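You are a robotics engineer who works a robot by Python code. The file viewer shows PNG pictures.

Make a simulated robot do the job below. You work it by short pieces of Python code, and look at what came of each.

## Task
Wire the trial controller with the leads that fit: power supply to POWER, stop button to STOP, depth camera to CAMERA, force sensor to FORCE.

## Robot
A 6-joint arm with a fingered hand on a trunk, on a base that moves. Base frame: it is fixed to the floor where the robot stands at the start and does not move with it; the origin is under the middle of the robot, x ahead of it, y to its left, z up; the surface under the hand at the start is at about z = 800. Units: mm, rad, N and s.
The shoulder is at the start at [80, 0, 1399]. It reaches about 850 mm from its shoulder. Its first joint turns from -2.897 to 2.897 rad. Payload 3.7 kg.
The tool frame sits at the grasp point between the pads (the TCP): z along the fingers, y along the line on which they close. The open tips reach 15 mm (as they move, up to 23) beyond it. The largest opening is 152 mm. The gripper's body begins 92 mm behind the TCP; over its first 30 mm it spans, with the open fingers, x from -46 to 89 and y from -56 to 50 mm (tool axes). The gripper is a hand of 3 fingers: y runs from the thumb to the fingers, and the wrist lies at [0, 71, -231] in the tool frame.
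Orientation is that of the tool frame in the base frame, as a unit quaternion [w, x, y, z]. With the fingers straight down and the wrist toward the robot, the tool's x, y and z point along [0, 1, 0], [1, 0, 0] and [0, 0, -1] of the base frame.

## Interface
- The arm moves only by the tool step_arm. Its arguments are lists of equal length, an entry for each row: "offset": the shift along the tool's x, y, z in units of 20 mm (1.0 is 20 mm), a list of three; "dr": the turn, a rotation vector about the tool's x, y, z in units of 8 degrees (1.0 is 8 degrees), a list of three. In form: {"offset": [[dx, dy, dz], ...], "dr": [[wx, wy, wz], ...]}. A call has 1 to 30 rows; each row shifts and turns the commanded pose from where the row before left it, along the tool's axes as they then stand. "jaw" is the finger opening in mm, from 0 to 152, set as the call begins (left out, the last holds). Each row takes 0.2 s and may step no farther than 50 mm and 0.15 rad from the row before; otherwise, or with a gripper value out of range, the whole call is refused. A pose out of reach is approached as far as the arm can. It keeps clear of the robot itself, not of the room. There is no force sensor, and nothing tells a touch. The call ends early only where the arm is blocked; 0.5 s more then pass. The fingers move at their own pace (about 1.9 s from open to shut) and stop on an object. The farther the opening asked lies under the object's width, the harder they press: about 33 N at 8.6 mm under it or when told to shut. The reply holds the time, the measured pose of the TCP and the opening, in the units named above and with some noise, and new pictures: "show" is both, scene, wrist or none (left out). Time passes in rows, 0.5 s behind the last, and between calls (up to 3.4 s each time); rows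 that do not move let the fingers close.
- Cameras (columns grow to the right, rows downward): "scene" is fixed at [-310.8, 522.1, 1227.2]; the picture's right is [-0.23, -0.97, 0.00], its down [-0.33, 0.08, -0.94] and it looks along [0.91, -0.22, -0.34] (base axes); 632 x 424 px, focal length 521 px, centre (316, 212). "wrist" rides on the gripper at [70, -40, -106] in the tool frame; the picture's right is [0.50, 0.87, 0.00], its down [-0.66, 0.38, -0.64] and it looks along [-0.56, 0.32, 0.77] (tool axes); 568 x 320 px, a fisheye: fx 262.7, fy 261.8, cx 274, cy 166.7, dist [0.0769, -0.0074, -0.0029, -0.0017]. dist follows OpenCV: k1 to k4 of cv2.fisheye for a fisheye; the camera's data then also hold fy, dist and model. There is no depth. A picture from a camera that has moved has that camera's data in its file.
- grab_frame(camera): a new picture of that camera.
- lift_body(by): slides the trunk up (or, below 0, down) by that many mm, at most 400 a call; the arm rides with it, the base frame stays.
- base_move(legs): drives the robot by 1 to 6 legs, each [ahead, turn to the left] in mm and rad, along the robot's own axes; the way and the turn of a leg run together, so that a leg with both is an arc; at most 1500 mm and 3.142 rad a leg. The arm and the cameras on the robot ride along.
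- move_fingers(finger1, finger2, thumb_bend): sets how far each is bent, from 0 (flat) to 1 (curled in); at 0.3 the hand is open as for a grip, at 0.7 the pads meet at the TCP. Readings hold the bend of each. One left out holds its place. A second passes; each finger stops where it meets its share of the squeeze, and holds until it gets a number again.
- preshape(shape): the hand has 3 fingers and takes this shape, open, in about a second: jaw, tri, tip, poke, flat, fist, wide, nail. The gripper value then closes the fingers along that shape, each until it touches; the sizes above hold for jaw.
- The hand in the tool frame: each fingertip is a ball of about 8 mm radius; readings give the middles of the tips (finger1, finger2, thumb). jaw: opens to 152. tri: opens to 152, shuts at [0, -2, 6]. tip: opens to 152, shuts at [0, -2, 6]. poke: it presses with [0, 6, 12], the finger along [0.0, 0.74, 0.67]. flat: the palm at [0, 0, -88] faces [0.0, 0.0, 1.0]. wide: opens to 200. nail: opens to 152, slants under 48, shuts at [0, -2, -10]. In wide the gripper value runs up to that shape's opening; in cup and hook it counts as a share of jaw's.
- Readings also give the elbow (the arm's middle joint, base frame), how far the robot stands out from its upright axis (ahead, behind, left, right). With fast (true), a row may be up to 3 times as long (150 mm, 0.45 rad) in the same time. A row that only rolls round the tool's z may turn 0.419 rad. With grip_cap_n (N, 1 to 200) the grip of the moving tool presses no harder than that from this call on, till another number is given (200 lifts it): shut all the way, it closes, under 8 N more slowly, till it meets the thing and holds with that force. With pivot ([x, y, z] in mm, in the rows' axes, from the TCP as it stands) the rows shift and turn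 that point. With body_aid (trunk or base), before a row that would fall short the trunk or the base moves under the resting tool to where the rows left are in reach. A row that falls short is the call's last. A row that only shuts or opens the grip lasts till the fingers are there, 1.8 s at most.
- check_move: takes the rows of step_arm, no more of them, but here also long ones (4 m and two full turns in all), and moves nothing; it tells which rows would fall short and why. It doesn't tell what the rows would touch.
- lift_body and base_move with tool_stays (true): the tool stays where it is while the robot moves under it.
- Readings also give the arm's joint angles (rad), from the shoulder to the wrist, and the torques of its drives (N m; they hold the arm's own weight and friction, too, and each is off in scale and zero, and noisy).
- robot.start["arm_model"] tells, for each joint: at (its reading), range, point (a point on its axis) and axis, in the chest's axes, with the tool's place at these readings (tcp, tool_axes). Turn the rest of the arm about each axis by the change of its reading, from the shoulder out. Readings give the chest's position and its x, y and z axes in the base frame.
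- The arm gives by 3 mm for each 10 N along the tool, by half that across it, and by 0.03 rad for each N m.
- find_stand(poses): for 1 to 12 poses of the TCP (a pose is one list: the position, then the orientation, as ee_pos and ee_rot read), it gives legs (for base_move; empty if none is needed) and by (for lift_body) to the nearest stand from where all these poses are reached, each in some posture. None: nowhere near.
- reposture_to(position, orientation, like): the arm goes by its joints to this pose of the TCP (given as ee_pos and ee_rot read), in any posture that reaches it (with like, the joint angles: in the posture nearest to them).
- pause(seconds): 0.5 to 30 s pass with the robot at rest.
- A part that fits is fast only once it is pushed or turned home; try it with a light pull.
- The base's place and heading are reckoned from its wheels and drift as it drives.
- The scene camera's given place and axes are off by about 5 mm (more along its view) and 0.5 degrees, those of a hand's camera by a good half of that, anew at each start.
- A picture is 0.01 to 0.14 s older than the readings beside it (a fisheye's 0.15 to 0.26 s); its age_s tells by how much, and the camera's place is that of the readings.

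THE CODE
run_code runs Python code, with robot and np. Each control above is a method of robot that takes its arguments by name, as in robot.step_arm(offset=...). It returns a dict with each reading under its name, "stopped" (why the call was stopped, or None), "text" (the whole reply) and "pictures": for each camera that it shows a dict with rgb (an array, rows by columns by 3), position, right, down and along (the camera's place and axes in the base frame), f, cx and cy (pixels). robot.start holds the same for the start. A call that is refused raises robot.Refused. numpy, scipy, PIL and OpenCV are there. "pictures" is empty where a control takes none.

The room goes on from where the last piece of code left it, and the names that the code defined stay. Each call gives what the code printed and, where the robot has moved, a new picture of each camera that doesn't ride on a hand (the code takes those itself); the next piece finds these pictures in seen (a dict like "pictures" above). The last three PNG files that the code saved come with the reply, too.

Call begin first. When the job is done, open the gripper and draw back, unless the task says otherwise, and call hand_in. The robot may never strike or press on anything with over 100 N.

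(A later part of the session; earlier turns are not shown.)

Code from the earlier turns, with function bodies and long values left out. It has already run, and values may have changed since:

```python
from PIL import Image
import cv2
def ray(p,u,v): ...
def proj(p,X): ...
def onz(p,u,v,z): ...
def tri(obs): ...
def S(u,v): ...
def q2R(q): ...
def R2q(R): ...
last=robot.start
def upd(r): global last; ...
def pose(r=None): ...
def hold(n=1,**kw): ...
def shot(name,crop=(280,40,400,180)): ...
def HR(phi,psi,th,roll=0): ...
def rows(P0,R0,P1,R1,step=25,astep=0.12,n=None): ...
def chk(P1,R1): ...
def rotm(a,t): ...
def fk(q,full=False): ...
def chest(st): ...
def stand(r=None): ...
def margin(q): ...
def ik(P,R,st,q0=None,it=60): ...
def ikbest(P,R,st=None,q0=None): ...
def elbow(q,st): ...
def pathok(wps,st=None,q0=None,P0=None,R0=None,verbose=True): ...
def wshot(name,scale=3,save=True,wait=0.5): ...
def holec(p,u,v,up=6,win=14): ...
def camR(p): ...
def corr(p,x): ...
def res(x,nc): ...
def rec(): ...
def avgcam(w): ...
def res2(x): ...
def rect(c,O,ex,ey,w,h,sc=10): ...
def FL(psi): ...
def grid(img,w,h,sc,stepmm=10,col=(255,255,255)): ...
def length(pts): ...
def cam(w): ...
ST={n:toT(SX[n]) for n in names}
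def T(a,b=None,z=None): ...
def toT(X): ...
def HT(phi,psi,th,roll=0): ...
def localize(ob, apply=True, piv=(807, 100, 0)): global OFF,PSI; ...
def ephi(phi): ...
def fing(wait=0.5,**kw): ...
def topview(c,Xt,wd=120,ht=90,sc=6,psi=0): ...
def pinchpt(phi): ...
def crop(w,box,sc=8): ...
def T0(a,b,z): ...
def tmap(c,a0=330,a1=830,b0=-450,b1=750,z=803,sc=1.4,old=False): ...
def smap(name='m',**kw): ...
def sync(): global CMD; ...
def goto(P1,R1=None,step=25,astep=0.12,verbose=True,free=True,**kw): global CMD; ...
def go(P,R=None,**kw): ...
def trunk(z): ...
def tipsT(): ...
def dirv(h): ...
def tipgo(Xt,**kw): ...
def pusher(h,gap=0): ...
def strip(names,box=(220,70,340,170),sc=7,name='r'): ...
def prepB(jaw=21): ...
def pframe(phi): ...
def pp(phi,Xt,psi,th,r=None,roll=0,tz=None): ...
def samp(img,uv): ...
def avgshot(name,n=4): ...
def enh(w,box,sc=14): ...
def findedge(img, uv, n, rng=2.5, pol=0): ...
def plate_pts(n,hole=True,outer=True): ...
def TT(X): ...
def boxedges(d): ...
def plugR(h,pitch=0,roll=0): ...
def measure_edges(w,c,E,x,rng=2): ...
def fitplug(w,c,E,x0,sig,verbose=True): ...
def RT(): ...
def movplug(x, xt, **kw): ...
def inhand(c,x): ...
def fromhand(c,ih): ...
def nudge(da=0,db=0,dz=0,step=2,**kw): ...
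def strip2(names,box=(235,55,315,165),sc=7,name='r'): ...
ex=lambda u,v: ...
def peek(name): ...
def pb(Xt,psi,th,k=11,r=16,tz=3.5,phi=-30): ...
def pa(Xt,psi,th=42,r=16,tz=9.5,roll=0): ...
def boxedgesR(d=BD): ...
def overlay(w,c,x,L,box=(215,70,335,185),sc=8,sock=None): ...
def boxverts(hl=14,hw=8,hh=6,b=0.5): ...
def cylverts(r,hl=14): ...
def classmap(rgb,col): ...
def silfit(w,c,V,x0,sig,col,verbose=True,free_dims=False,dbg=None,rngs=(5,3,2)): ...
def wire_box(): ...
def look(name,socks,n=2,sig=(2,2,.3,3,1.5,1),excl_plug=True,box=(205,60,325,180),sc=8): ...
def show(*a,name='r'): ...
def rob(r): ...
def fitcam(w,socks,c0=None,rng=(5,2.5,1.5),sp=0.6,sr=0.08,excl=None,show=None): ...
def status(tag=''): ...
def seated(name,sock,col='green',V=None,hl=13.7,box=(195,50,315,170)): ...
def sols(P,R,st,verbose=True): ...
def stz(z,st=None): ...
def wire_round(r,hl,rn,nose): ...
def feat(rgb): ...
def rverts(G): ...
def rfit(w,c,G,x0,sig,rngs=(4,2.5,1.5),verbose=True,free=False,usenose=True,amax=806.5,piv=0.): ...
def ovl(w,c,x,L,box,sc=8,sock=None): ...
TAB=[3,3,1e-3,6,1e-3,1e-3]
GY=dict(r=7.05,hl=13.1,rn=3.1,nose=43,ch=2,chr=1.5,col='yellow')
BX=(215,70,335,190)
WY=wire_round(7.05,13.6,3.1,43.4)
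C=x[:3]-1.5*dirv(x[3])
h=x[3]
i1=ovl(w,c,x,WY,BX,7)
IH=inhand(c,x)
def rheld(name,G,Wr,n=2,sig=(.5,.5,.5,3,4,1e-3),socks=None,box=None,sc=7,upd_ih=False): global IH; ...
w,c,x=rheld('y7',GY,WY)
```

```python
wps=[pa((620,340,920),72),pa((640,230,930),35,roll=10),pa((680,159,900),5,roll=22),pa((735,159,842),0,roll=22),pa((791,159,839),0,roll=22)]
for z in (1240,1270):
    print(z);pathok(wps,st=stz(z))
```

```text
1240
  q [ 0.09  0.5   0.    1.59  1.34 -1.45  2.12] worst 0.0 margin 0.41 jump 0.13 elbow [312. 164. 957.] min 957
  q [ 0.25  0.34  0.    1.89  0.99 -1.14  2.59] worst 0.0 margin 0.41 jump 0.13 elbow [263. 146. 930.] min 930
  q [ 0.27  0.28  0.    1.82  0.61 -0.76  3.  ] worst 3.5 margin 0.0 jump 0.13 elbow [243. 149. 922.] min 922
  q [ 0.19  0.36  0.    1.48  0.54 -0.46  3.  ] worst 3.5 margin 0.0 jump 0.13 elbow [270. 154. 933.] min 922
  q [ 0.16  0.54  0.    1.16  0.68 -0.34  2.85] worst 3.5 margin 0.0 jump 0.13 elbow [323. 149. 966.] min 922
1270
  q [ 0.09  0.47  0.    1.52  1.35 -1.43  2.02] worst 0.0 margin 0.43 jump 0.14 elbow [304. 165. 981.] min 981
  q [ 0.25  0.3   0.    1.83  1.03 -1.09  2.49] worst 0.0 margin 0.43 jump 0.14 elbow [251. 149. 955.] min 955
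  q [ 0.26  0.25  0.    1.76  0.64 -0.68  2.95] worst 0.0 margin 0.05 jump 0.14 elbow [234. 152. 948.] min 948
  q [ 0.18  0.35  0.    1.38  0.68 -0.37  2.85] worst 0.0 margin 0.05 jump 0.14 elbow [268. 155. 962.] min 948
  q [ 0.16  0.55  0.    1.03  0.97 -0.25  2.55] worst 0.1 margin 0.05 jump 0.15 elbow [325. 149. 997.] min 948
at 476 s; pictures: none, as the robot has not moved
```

```python
go(*pa((620,340,920),72),step=12,astep=0.06,free=False)
trunk(1278)
wps=[pa((640,230,920),38,roll=12),pa((690,159,885),12,roll=25),pa((735,159,842),0,roll=25),pa((791,159,839),0,roll=25)]
pathok(wps)
go(*wps[0],step=12,astep=0.06,free=False)
w,c,x=rheld('y8',GY,WY)
show(('y8','ov'))
```

```text
at [618.7 340.2 930.9] err [-1.1  0.6 -1.5] aerr [ 0.1 -0.3 -0.1] q [ 0.1   0.54  0.    1.65  1.33 -1.47  2.21]
trunk 1274.7 None elbow [304. 164. 986.]
  q [ 0.27  0.32  0.    1.73  1.12 -1.11  2.42] worst 0.0 margin 0.59 jump 0.05 elbow [255. 144. 962.] min 962
  q [ 0.32  0.32  0.    1.56  0.97 -0.72  2.67] worst 0.0 margin 0.33 jump 0.05 elbow [252. 139. 962.] min 961
  q [ 0.2   0.36  0.    1.33  0.79 -0.36  2.79] worst 0.0 margin 0.21 jump 0.09 elbow [269. 152. 968.] min 961
  q [ 0.18  0.56  0.    0.98  1.16 -0.25  2.41] worst 0.1 margin 0.21 jump 0.19 elbow [ 327.  145. 1005.] min 961
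at [641.8 226.4 933. ] err [ 0.6 -1.3  0.9] aerr [-0.2  0.1 -0.1] q [ 0.27  0.32  0.    1.74  1.12 -1.11  2.42]
y8 rigid [643.9 231.4 918.7  38.7   0.2] fit [644.  231.6 918.   39.8  -0.9] tips [ 11.9   6.9   9.4 -11.6   7.7   9.3] tq [-0.54, 14.23, 1.35, 7.49]
at 483 s; pictures: scene, r.png
```

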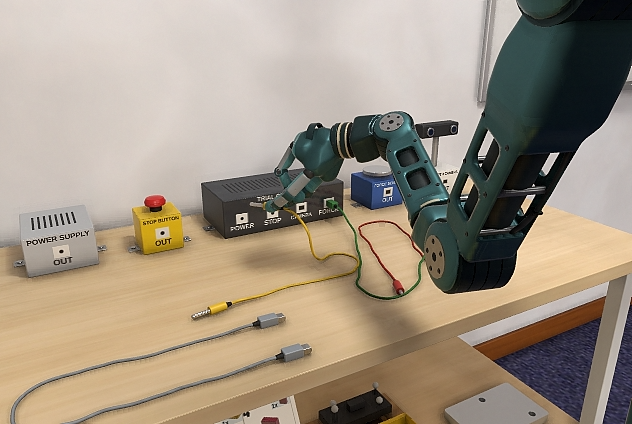

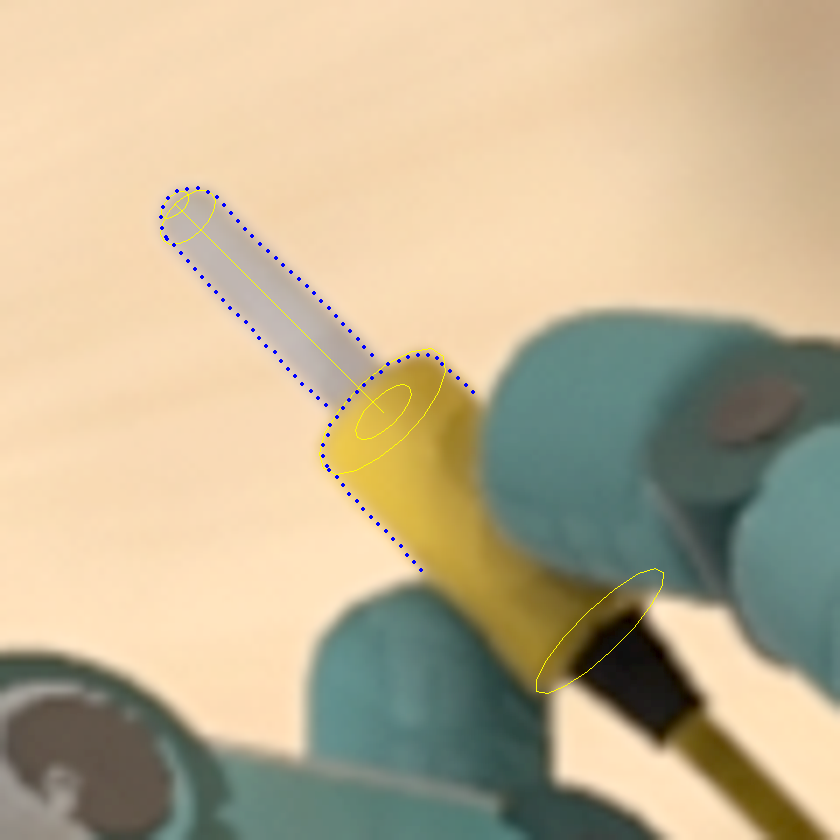

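```python
go(*wps[1],step=10,astep=0.05,free=False);go(*wps[2],step=8,astep=0.05,free=False)
BX2=(195,35,335,185)
w,c,x=rheld('y9',GY,WY,socks=['stop','power'],box=BX2,sc=6)
show(('y9','ov'),('y9','pl'))
Image.fromarray(w['rgb']).resize((1704,960),Image.BICUBIC).save('a.png')
```

```text
at [690.3 152.7 895.4] err [-0.4 -1.  -0.8] aerr [-0.1 -0.1  0. ] q [ 0.32  0.32  0.    1.57  0.97 -0.72  2.66]
at [734.2 154.1 854. ] err [-0.4  0.4  0.8] aerr [ 0.2  0.2 -0.4] q [ 0.2   0.36  0.    1.34  0.77 -0.36  2.82]
y9 rigid [738.4 158.  839.7   0.4   0.2] fit [738.4 158.  839.1   1.4  -1.5] tips [ 11.9   6.9   9.4 -11.6   7.7   9.3] tq [-0.62, 15.87, 1.3, 8.4]
   cam (56, 0.22, array([ 0.19, -0.48, -0.09])) tip-socket [-25.56  -0.2   -0.94] body [-68.93  -1.25   0.22]
at 488 s; pictures: scene, r.png, a.png
```

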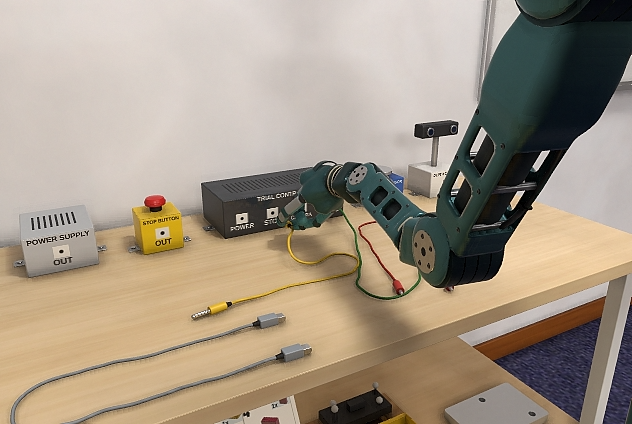

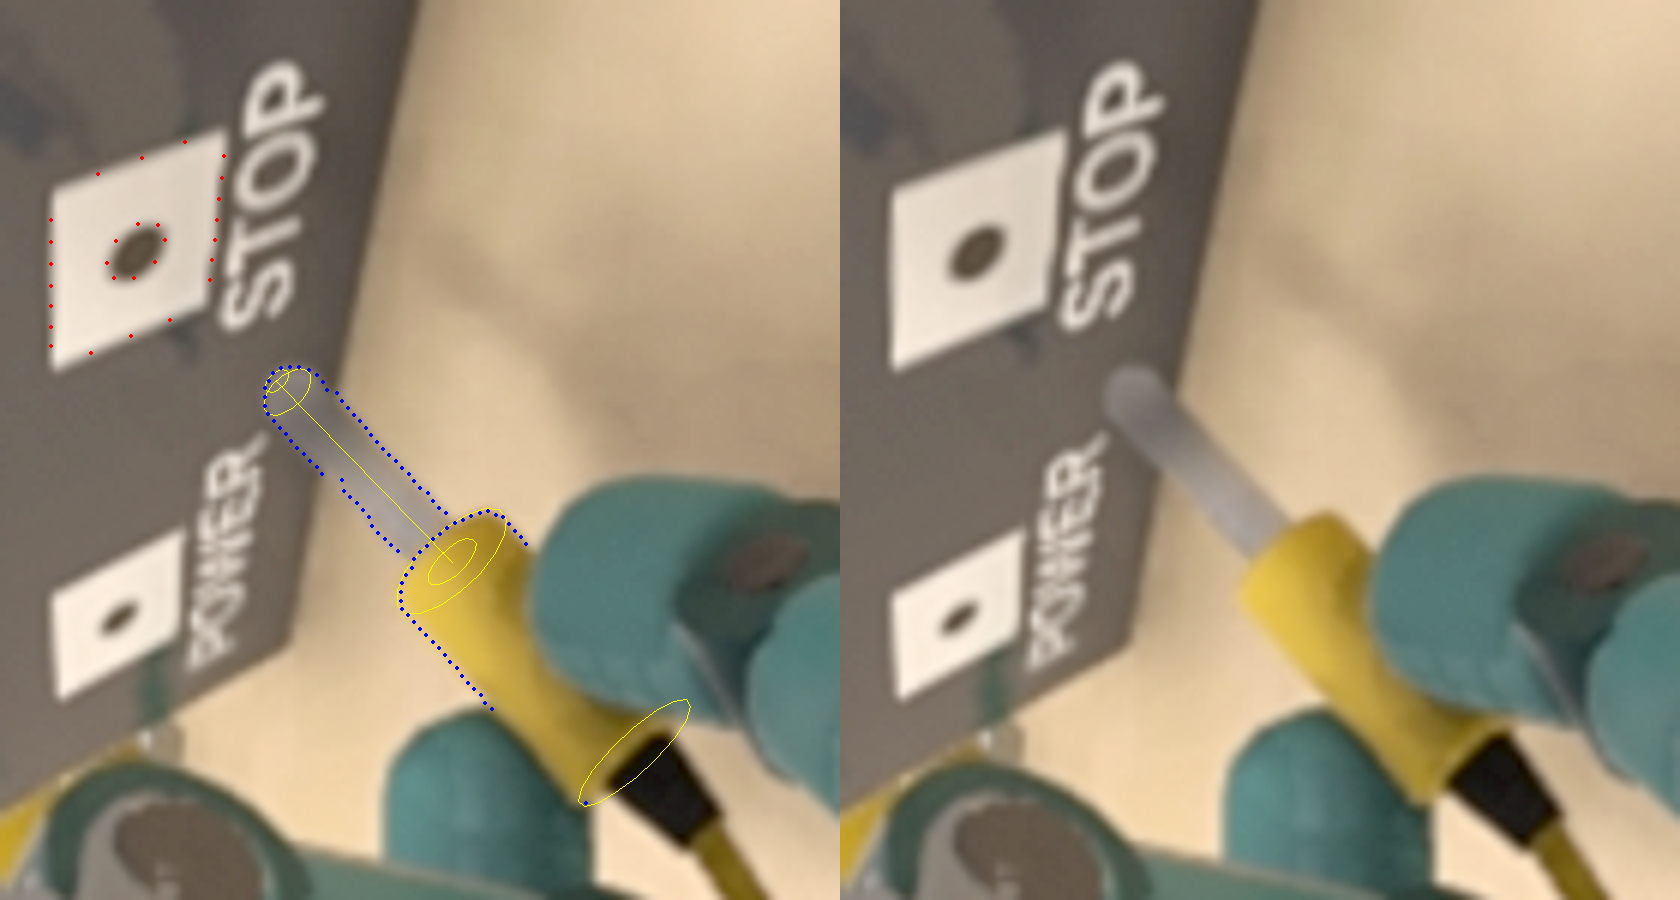

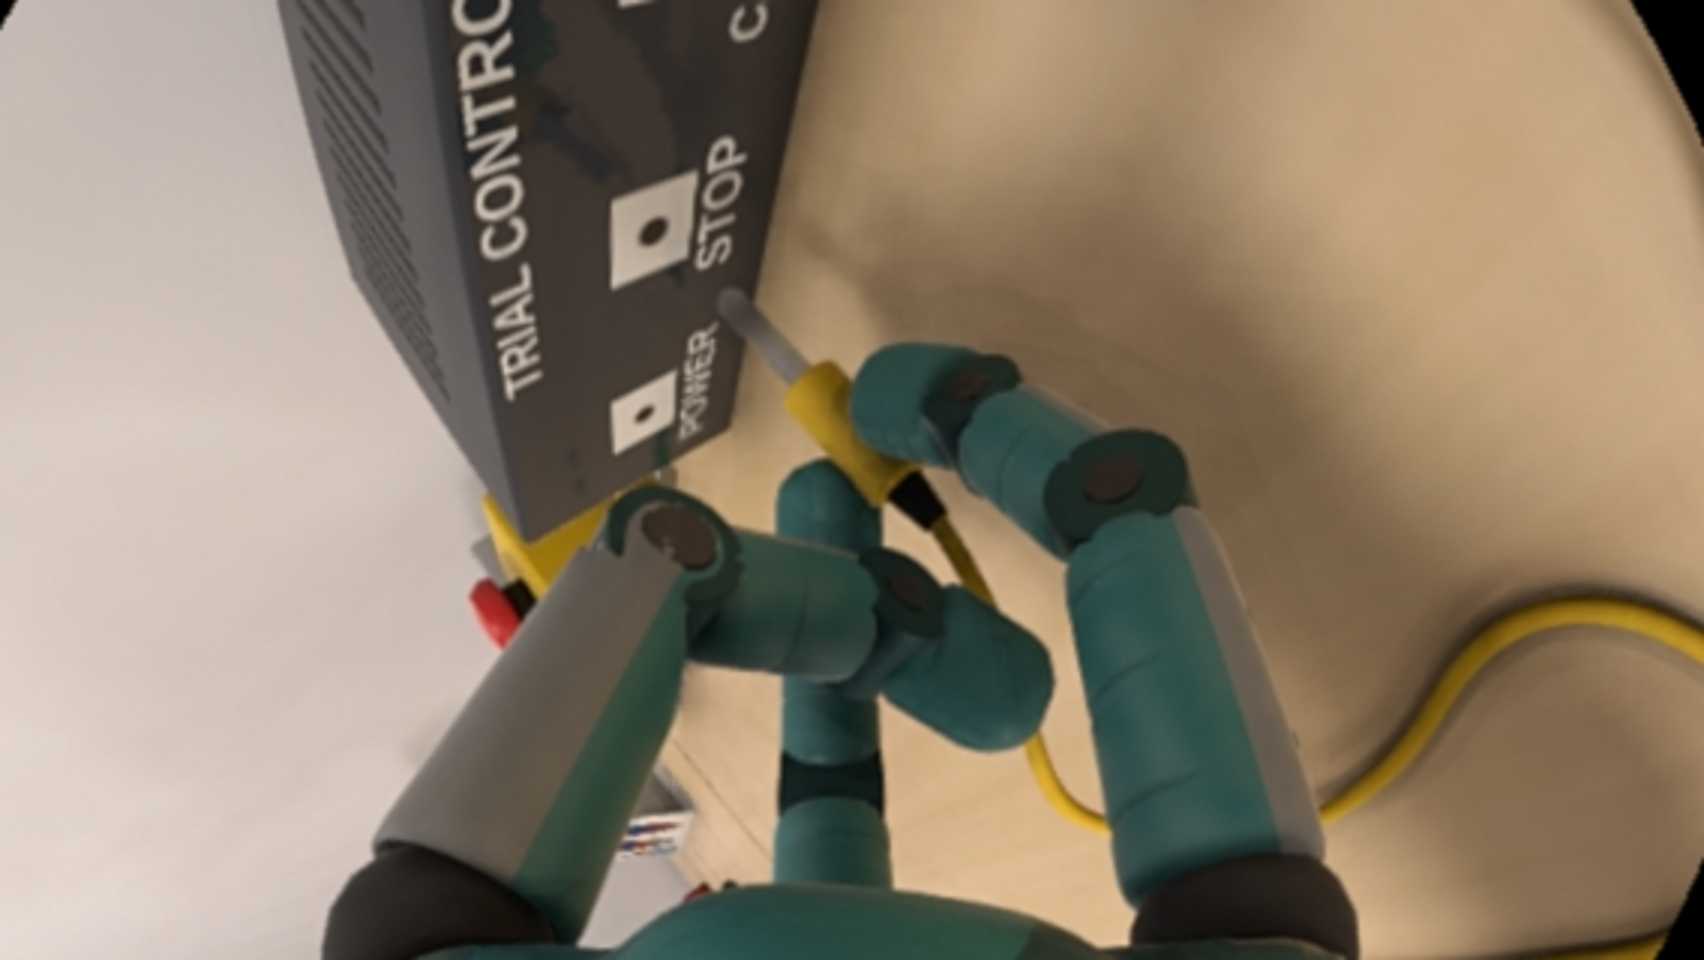

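```python
IH=inhand(c,np.r_[x[:3]+[0,0,.3],x[3]-.3,x[4]+.5,0])
def ralign(x,sock,G,gap,db=0,dz=0,**kw):
    return movplug(x,np.r_[ST[sock]+[-G['nose']-gap,db,dz],0,0,0],**kw)
ralign(x,'stop',GY,4,-0.3,0.6)
w,c,x=rheld('y10',GY,WY,n=3,socks=['stop','power'],box=(205,50,325,170),sc=7,sig=(.4,.4,.4,1,1.5,1e-3))
show(('y10','ov'),('y10','pl'))
```

```text
at [754.8 153.8 853.3] err [-0.9 -1.  -0.2] aerr [-0.2  0.2 -0.3] q [ 0.18  0.41  0.    1.24  0.85 -0.27  2.73]
y10 rigid [759.2 157.7 839.2  -0.3   0.4] fit [759.3 157.6 838.9  -0.3   0.1] tips [ 11.9   6.9   9.4 -11.6   7.7   9.3] tq [-0.31, 16.74, 0.95, 8.38]
   cam (47, 0.19, array([-0.35, -0.39, -0.58])) tip-socket [-4.66 -1.86  0.12] body [-48.06  -1.63   0.06]
at 491 s; pictures: scene, r.png
```

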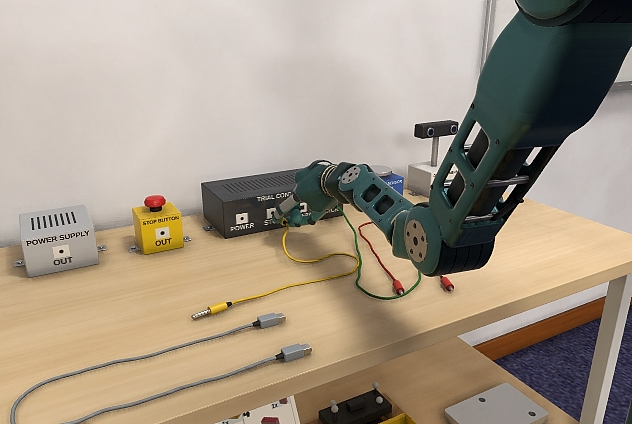

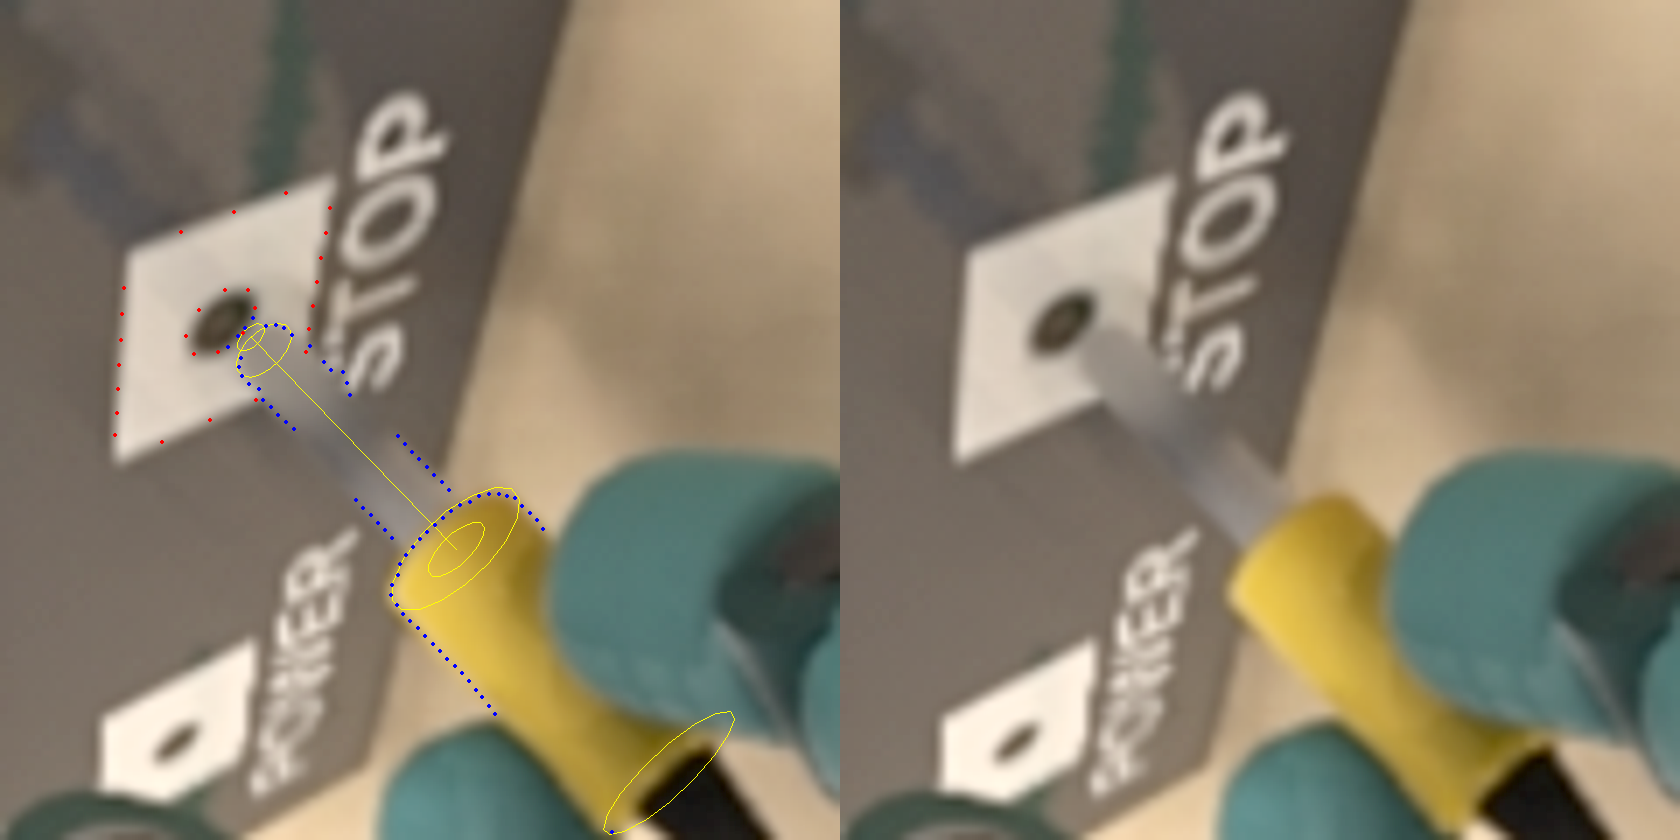

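```python
SG=(.4,.4,.4,1,1.5,1e-3);BX3=(205,50,325,170)
nudge(1.5,1.6,0.5)
w,c,x=rheld('y11',GY,WY,socks=['stop','power'],box=BX3,sig=SG)
nudge(3,0,0)
w,c,x=rheld('y12',GY,WY,socks=['stop','power'],box=BX3,sig=SG)
show(('y11','pl'),('y12','pl'))
```

```text
y11 rigid [761.2 159.2 840.   -0.3   0.5] fit [761.4 159.2 839.8  -0.4   0.2] tips [ 11.9   6.9   9.4 -11.6   7.7   9.3] tq [-0.68, 16.3, 1.74, 8.22]
   cam (46, 0.2, array([ 0.69, -0.72, -0.29])) tip-socket [-2.61 -0.38  1.02] body [-46.01  -0.09   0.89]
y12 rigid [764.3 159.4 840.3  -0.3   0.5] fit [764.4 159.3 840.1  -0.9   0.7] tips [ 11.9   6.9   9.4 -11.6   7.7   9.3] tq [-0.44, 17.05, 1.52, 8.07]
   cam (44, 0.25, array([ 0.22, -0.62, -0.56])) tip-socket [ 0.47 -0.58  1.76] body [-42.92   0.07   1.23]
at 493 s; pictures: scene, r.png
```

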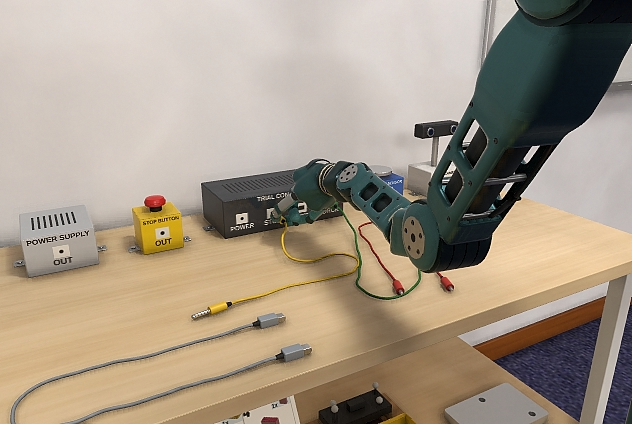

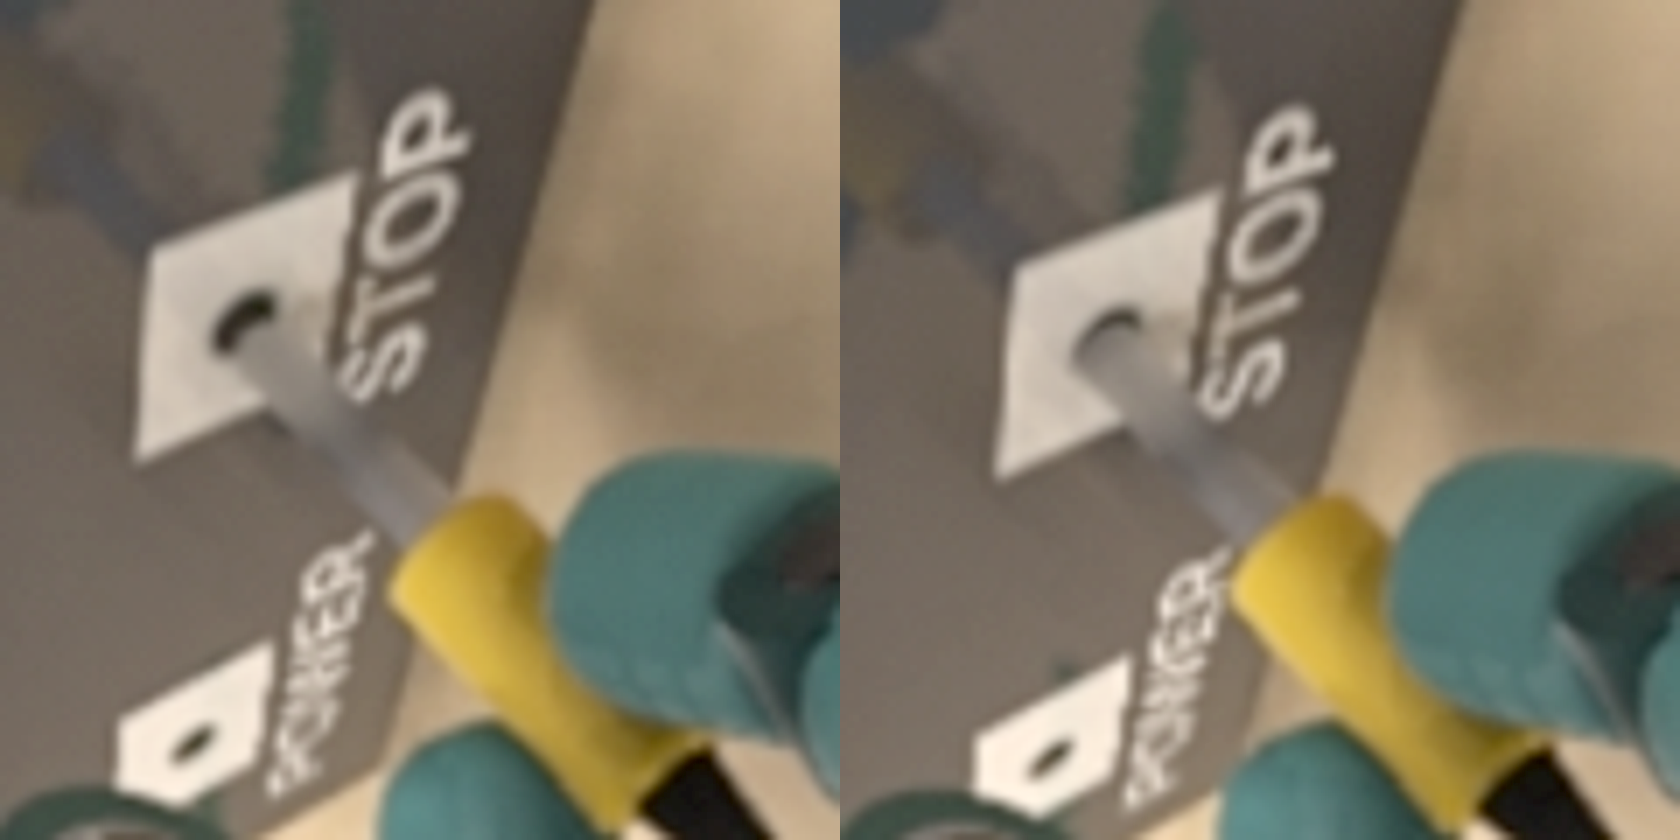

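```python
nudge(3,-0.2,-0.5)
w,c,x=rheld('y13',GY,WY,socks=['stop','power'],box=BX3,sig=SG)
nudge(3,0,0)
w,c,x=rheld('y14',GY,WY,socks=['stop','power'],box=BX3,sig=SG)
show(('y13','pl'),('y14','pl'))
```

```text
y13 rigid [767.3 159.4 839.5  -0.2   0.6] fit [767.5 159.4 839.2  -0.2   0.4] tips [ 11.9   6.9   9.4 -11.6   7.7   9.3] tq [-0.48, 16.66, 1.57, 8.29]
   cam (40, 0.22, array([ 0.74, -0.48,  0.03])) tip-socket [ 3.57 -0.08  0.65] body [-39.83   0.1    0.34]
y14 rigid [769.9 159.  839.3  -0.3   0.5] fit [770.1 159.  839.2  -0.4   0.7] tips [ 11.9   6.9   9.4 -11.6   7.7   9.3] tq [-1.01, 17.28, 1.38, 8.15]
   cam (38, 0.21, array([-0.33,  0.5 ,  0.88])) tip-socket [ 6.16 -0.63  0.82] body [-37.23  -0.3    0.31]
at 496 s; pictures: scene, r.png
```

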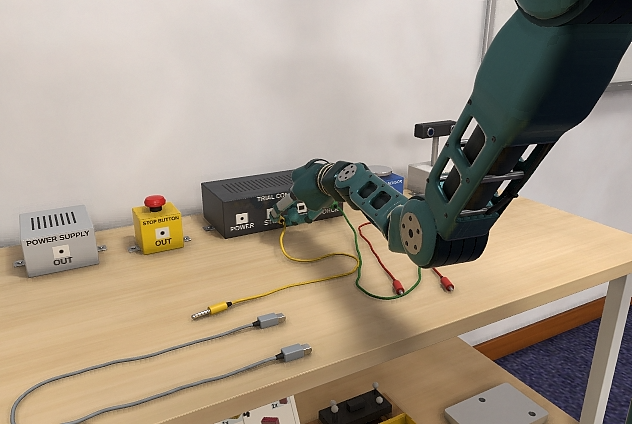

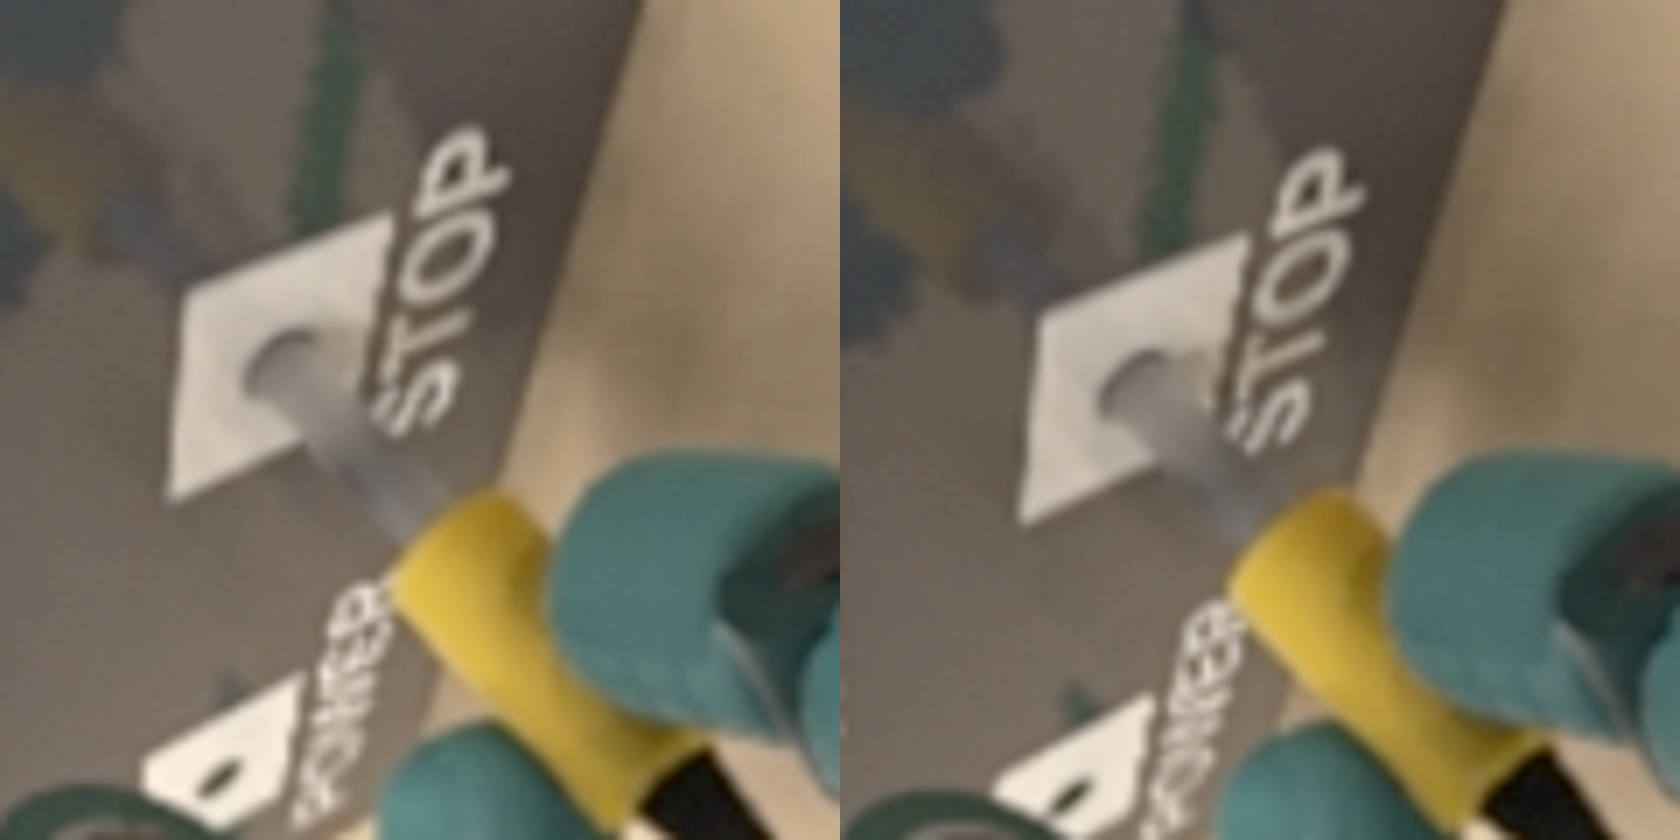

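```python
for i in range(5):
    nudge(4,0,0)
    w,c,x=rheld('y%d'%(15+i),GY,WY,socks=['stop','power'],box=BX3,sig=(1.5,.4,.4,1,1.5,1e-3));status()
    if last['joint torques'][1]<12: break
show(('y17','pl'),('y%d'%(15+i),'pl'))
```

```text
y15 rigid [773.2 158.4 840.3  -0.3   0.4] fit [773.2 158.4 840.   -0.2  -0.1] tips [ 11.9   6.9   9.4 -11.6   7.7   9.3] tq [-0.83, 18.49, 1.7, 8.25]
   cam (37, 0.22, array([ 0.17, -0.14, -0.02])) tip-socket [ 9.24 -1.02  1.1 ] body [-34.16  -0.9    1.16]
 tcp [768.2 153.8 854.1] cmd [770.1 156.2 853.5] tips [769.6 147.9 838.6 769.3 169.4 848. ] tq [-0.83, 18.49, 1.7, 8.25, 0.4, 0.54, 0.08]
y16 rigid [777.7 158.3 840.4  -0.3   0.5] fit [777.5 158.4 840.2  -0.5  -0.6] tips [ 11.9   6.9   9.4 -11.6   7.7   9.3] tq [-1.0, 19.41, 1.7, 8.67]
   cam (36, 0.2, array([ 0.33, -0.46, -0.36])) tip-socket [13.53 -1.26  0.84] body [-29.86  -0.9    1.33]
 tcp [771.6 153.8 854.8] cmd [774.1 156.2 853.5] tips [772.9 147.8 839.3 772.7 169.3 848.8] tq [-1.0, 19.41, 1.7, 8.67, 0.34, 0.53, 0.1]
y17 rigid [780.6 158.3 840.1  -0.2   0.4] fit [780.2 158.4 839.7   0.2   0.4] tips [ 11.9   6.9   9.4 -11.6   7.7   9.3] tq [-1.16, 20.17, 1.21, 8.64]
   cam (35, 0.22, array([ 0.76, -0.29,  0.14])) tip-socket [16.26 -0.72  1.13] body [-27.14  -0.84   0.86]
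 tcp [774.3 154.  853.9] cmd [778.1 156.2 853.5] tips [775.6 148.  838.4 775.3 169.6 847.9] tq [-1.16, 20.17, 1.21, 8.64, 0.35, 0.61, 0.09]
y18 rigid [783.7 158.  840.3  -0.2   0.5] fit [781.2 158.  839.8  -0.   -0.3] tips [ 11.9   6.9   9.4 -11.4   6.5   7.7] tq [-1.21, 21.31, 1.22, 8.67]
   cam (28, 0.25, array([-0.51, -0.56, -1.14])) tip-socket [17.24 -1.29  0.66] body [-26.16  -1.28   0.91]
 tcp [778.2 153.5 854.4] cmd [782.1 156.2 853.5] tips [779.5 147.5 838.9 779.  168.  850. ] tq [-1.21, 21.31, 1.22, 8.67, 0.42, 0.74, 0.08]
y19 rigid [788.3 157.3 841.4  -0.1   0.4] fit [790.6 157.3 841.5   0.1   1.8] tips [ 9.8  6.4  7.6 -9.7  6.   8.2] tq [-1.69, 19.51, 1.27, 7.83]
   cam (23, 0.41, array([ 0.71, -0.54, -0.34])) tip-socket [26.64 -1.92  4.05] body [-16.73  -1.97   2.68]
 tcp [782.8 153.1 855.7] cmd [786.1 156.2 853.5] tips [783.3 148.4 842.6 784.3 166.2 850.7] tq [-1.69, 19.51, 1.27, 7.83, 0.36, 0.39, 0.06]
at 503 s; pictures: scene, r.png
```

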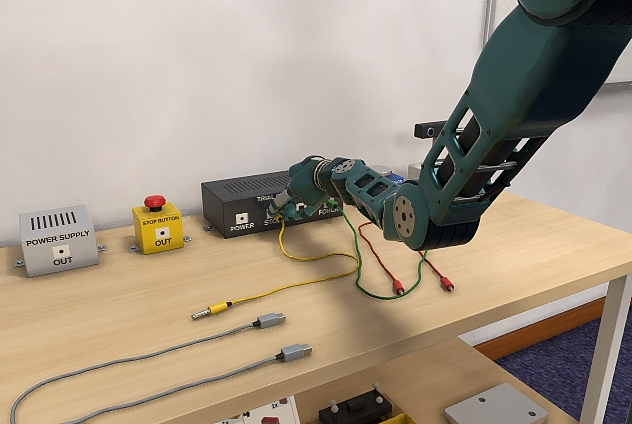

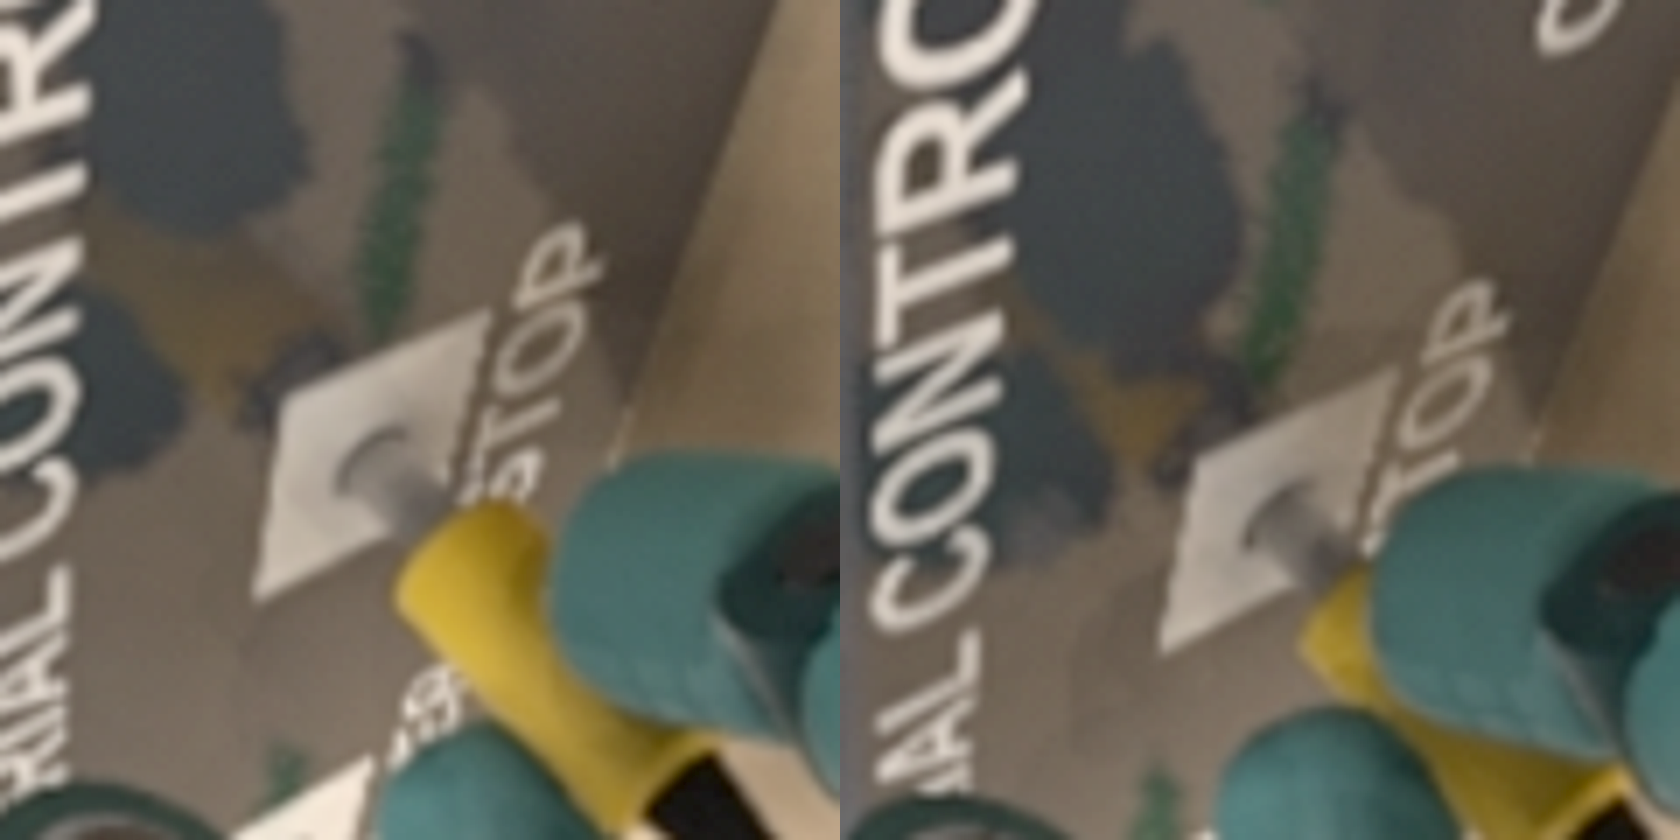

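```python
fing(finger1=0.60,finger2=0.60)
go(*pa((752,159.3,842),0,roll=25),step=5,free=False)
def rseat(name,sock,G,Wr,gap0,socks=None,box=None,sig=(4,.3,.3,1,1,1e-3),sc=7,n=3):
    box=box or BX3
    w=avgshot(name,n);c=cam(w);x0=np.r_[ST[sock]-[G['hl']+gap0,0,0],0,0,0];hulls=[]
    for V in rverts(G):
        P_=x0[:3]+V*[1.1,1,1];P_[:,0]=np.minimum(P_[:,0],808)
        hulls.append(cv2.convexHull(proj(c,TT(P_)).astype(np.float32)))
    c=fitcam(w,socks or [sock],excl=lambda u,v:max(cv2.pointPolygonTest(hh,(float(u),float(v)),True) for hh in hulls)>-2.5)
    x=rfit(w,c,G,x0,sig,rngs=(6,4,2.5,1.5),usenose=gap0>5,verbose=False)
    print(name,c['fit'],'gap',round(ST[sock][0]-x[0]-G['hl'],2),(x[:3]-ST[sock]).round(1),x[3:5].round(1))
    w['ov']=ovl(w,c,x,Wr,box,sc,sock);w['pl']=enh(w,box,sc);return w,c,x
w,c,x=rseat('y20','stop',GY,WY,12,['stop','power'],box=(195,40,315,160));show(('y20','ov'),('y20','pl'))
```

```text
bend [0.6, 0.6, 0.99] tips [[23.9, 13.9, 6.0], [-23.7, 14.2, 5.8], [-0.5, 29.7, -40.3]] r [27.65 27.63 29.7 ]
at [750.8 152.6 853. ] err [-0.8 -1.5 -0.2] aerr [ 0.1  0.2 -0.2] q [ 0.19  0.41  0.    1.25  0.83 -0.33  2.75]
y20 (42, 0.23, array([0.37, 0.02, 0.33])) gap 11.59 [-25.2   0.2  -0.4] [0.2 0. ]
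at 507 s; pictures: scene, r.png
```

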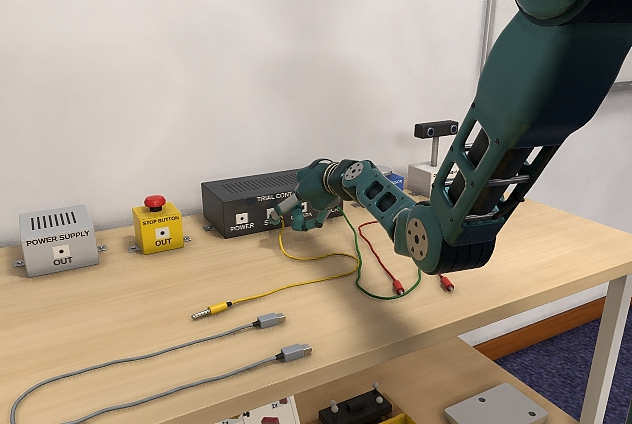

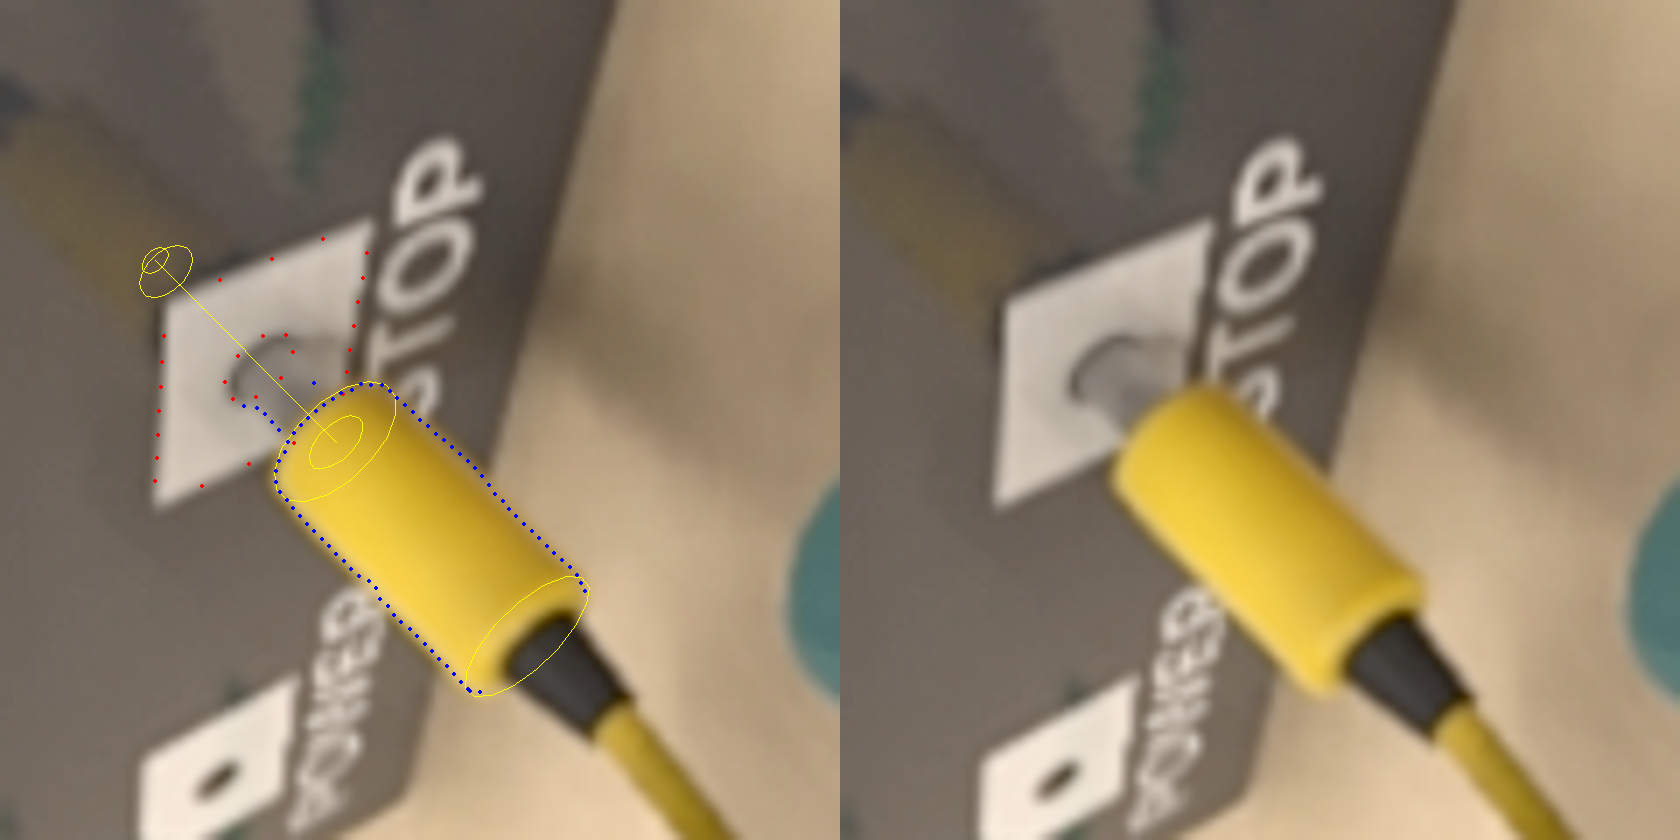

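```python
go(*pa((757.5,159.3,839.3),0,r=11,tz=6,roll=25),step=3);status()
fing(finger1=0.69,finger2=0.69);status()
w=avgshot('p0',2);w['pl']=enh(w,BX3,7)
for i in range(3):
    nudge(2.5);upd(robot.pause(seconds=0.5));status();print(np.array(last['fingertips'])[:2].ravel())
w=avgshot('p1',2);w['pl']=enh(w,BX3,7);show(('p0','pl'),('p1','pl'))
```

```text
at [757.1 153.8 846.9] err [-0.5 -2.1  0.2] aerr [ 0.1  0.2 -0.2] q [ 0.19  0.44  0.    1.19  0.91 -0.3   2.67]
 tcp [757.1 153.8 846.9] cmd [757.4 155.3 846.7] tips [750.6 138.  824.3 750.5 181.2 844.5] tq [-1.07, 16.92, 1.77, 8.31, 0.24, 0.35, 0.09]
bend [0.69, 0.69, 1.0] tips [[9.8, 5.3, 5.8], [-9.3, 5.7, 6.0], [-0.1, 29.0, -42.7]] r [11.14 10.91 29.  ]
 tcp [755.6 154.7 847. ] cmd [757.4 155.3 846.7] tips [755.5 149.2 835.7 755.4 166.6 843.5] tq [1.21, 17.65, 1.24, 8.85, -0.01, 0.87, -0.16]
 tcp [757.5 153.3 845.9] cmd [759.9 155.3 846.7] tips [757.1 148.1 834.9 758.3 166.1 841.8] tq [0.31, 19.05, 1.57, 8.66, 0.07, 0.72, -0.13]
[ 9.4  5.5  5.5 -9.9  5.6  7.3]
 tcp [759.9 154.6 846. ] cmd [762.4 155.3 846.7] tips [760.8 150.1 835.1 759.4 167.9 842.9] tq [0.6, 18.63, 1.23, 8.8, 0.07, 0.86, -0.09]
[  8.7   4.6   6.5 -10.7   6.1   5.9]
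 tcp [760.2 155.5 846.5] cmd [764.9 155.3 846.7] tips [760.1 149.9 834.6 759.6 168.7 843.4] tq [0.87, 20.96, 1.54, 9.0, 0.16, 1.17, -0.19]
[ 10.1   5.6   6.2 -10.7   6.1   5.9]
at 515 s; pictures: scene, r.png
```

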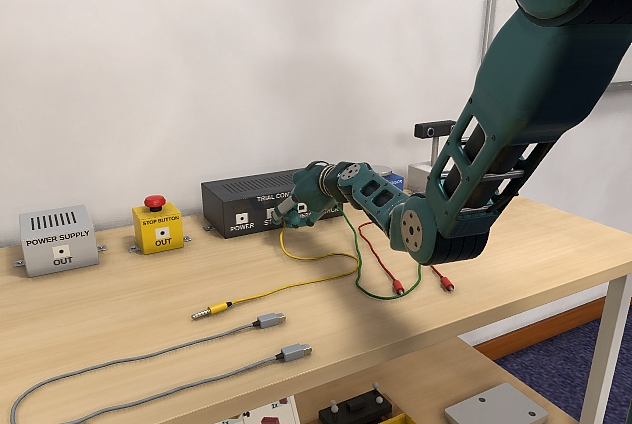

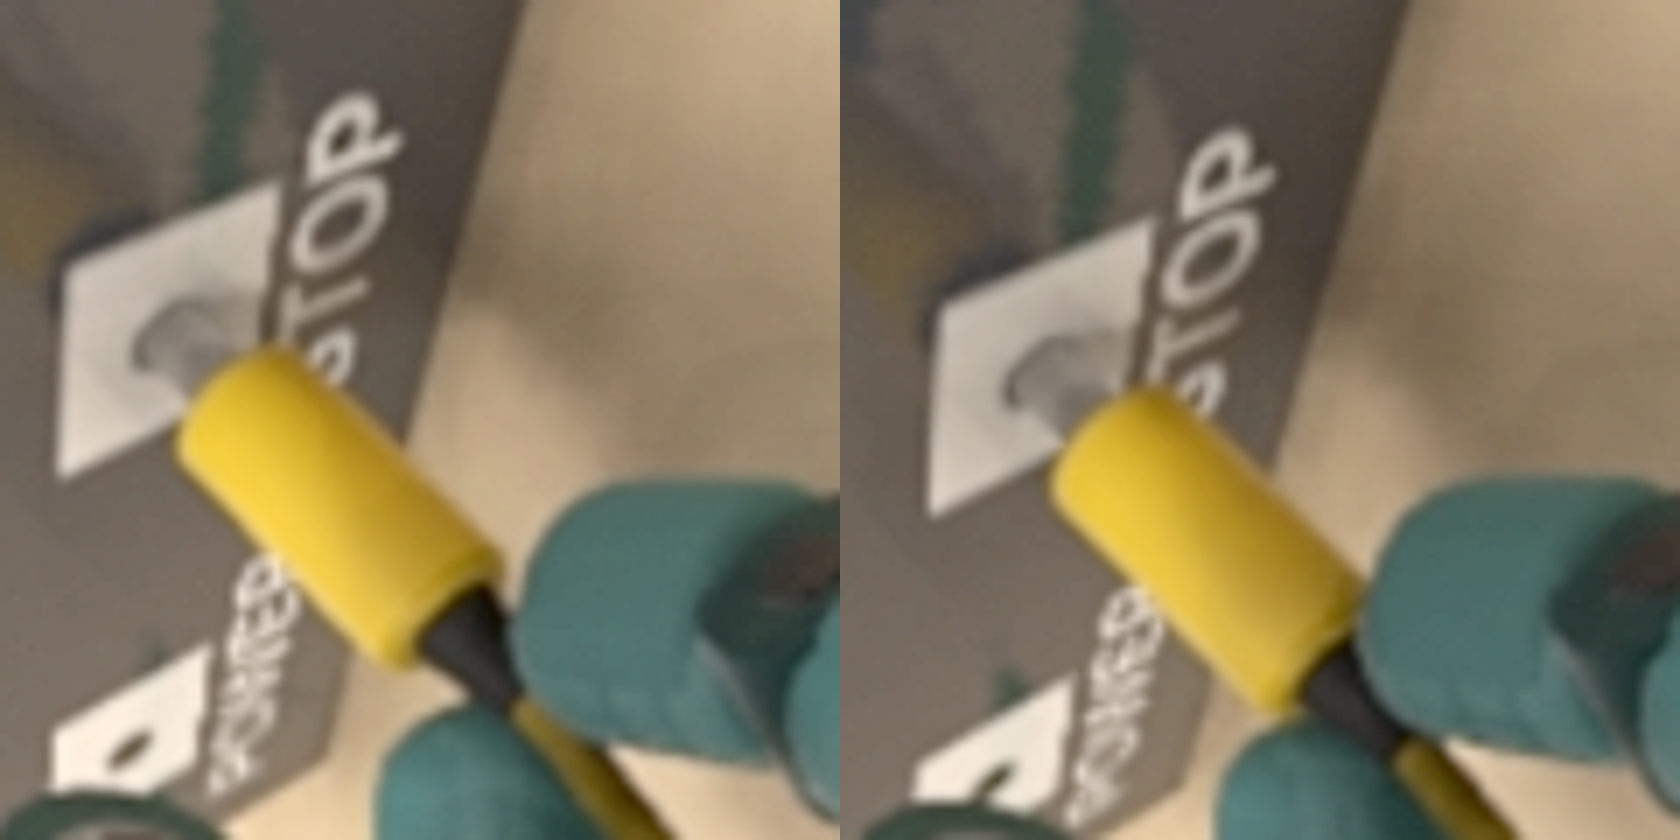

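```python
nudge(0,0.6,0)
for i in range(4):
    nudge(2.5);upd(robot.pause(seconds=0.5));status();print(np.array(last['fingertips'])[:2].ravel())
    if i==1: w=avgshot('p0',2);w['pl']=enh(w,BX3,7)
    if last['joint torques'][1]>27: break
w=avgshot('p1',2);w['pl']=enh(w,BX3,7);show(('p0','pl'),('p1','pl'))
```

```text
tcp [762.7 155.4 844.9] cmd [767.4 155.9 846.7] tips [764.  151.3 833.2 762.2 169.6 841.2] tq [0.38, 21.14, 1.59, 8.72, 0.29, 1.13, -0.07]
[  8.7   4.8   7.5 -11.3   6.6   6.7]
 tcp [764.3 154.7 847.1] cmd [769.9 155.9 846.7] tips [763.9 148.3 835.1 763.4 167.9 843.8] tq [0.55, 22.84, 1.71, 9.33, 0.19, 1.43, -0.15]
[ 10.9   5.7   5.8 -10.5   6.4   5.9]
 tcp [764.2 154.7 846.9] cmd [772.4 155.9 846.7] tips [766.1 150.8 834.  765.5 168.4 842.7] tq [-0.36, 23.83, 1.65, 9.56, 0.23, 1.59, -0.06]
[  9.    5.2   8.8 -10.6   5.5   8. ]
 tcp [769.  154.7 846.4] cmd [774.9 155.9 846.7] tips [770.9 150.8 833.5 770.2 168.4 842.2] tq [0.09, 23.53, 1.53, 9.47, 0.24, 1.57, -0.15]
[  9.    5.2   8.8 -10.6   5.5   8. ]
at 521 s; pictures: scene, r.png
```

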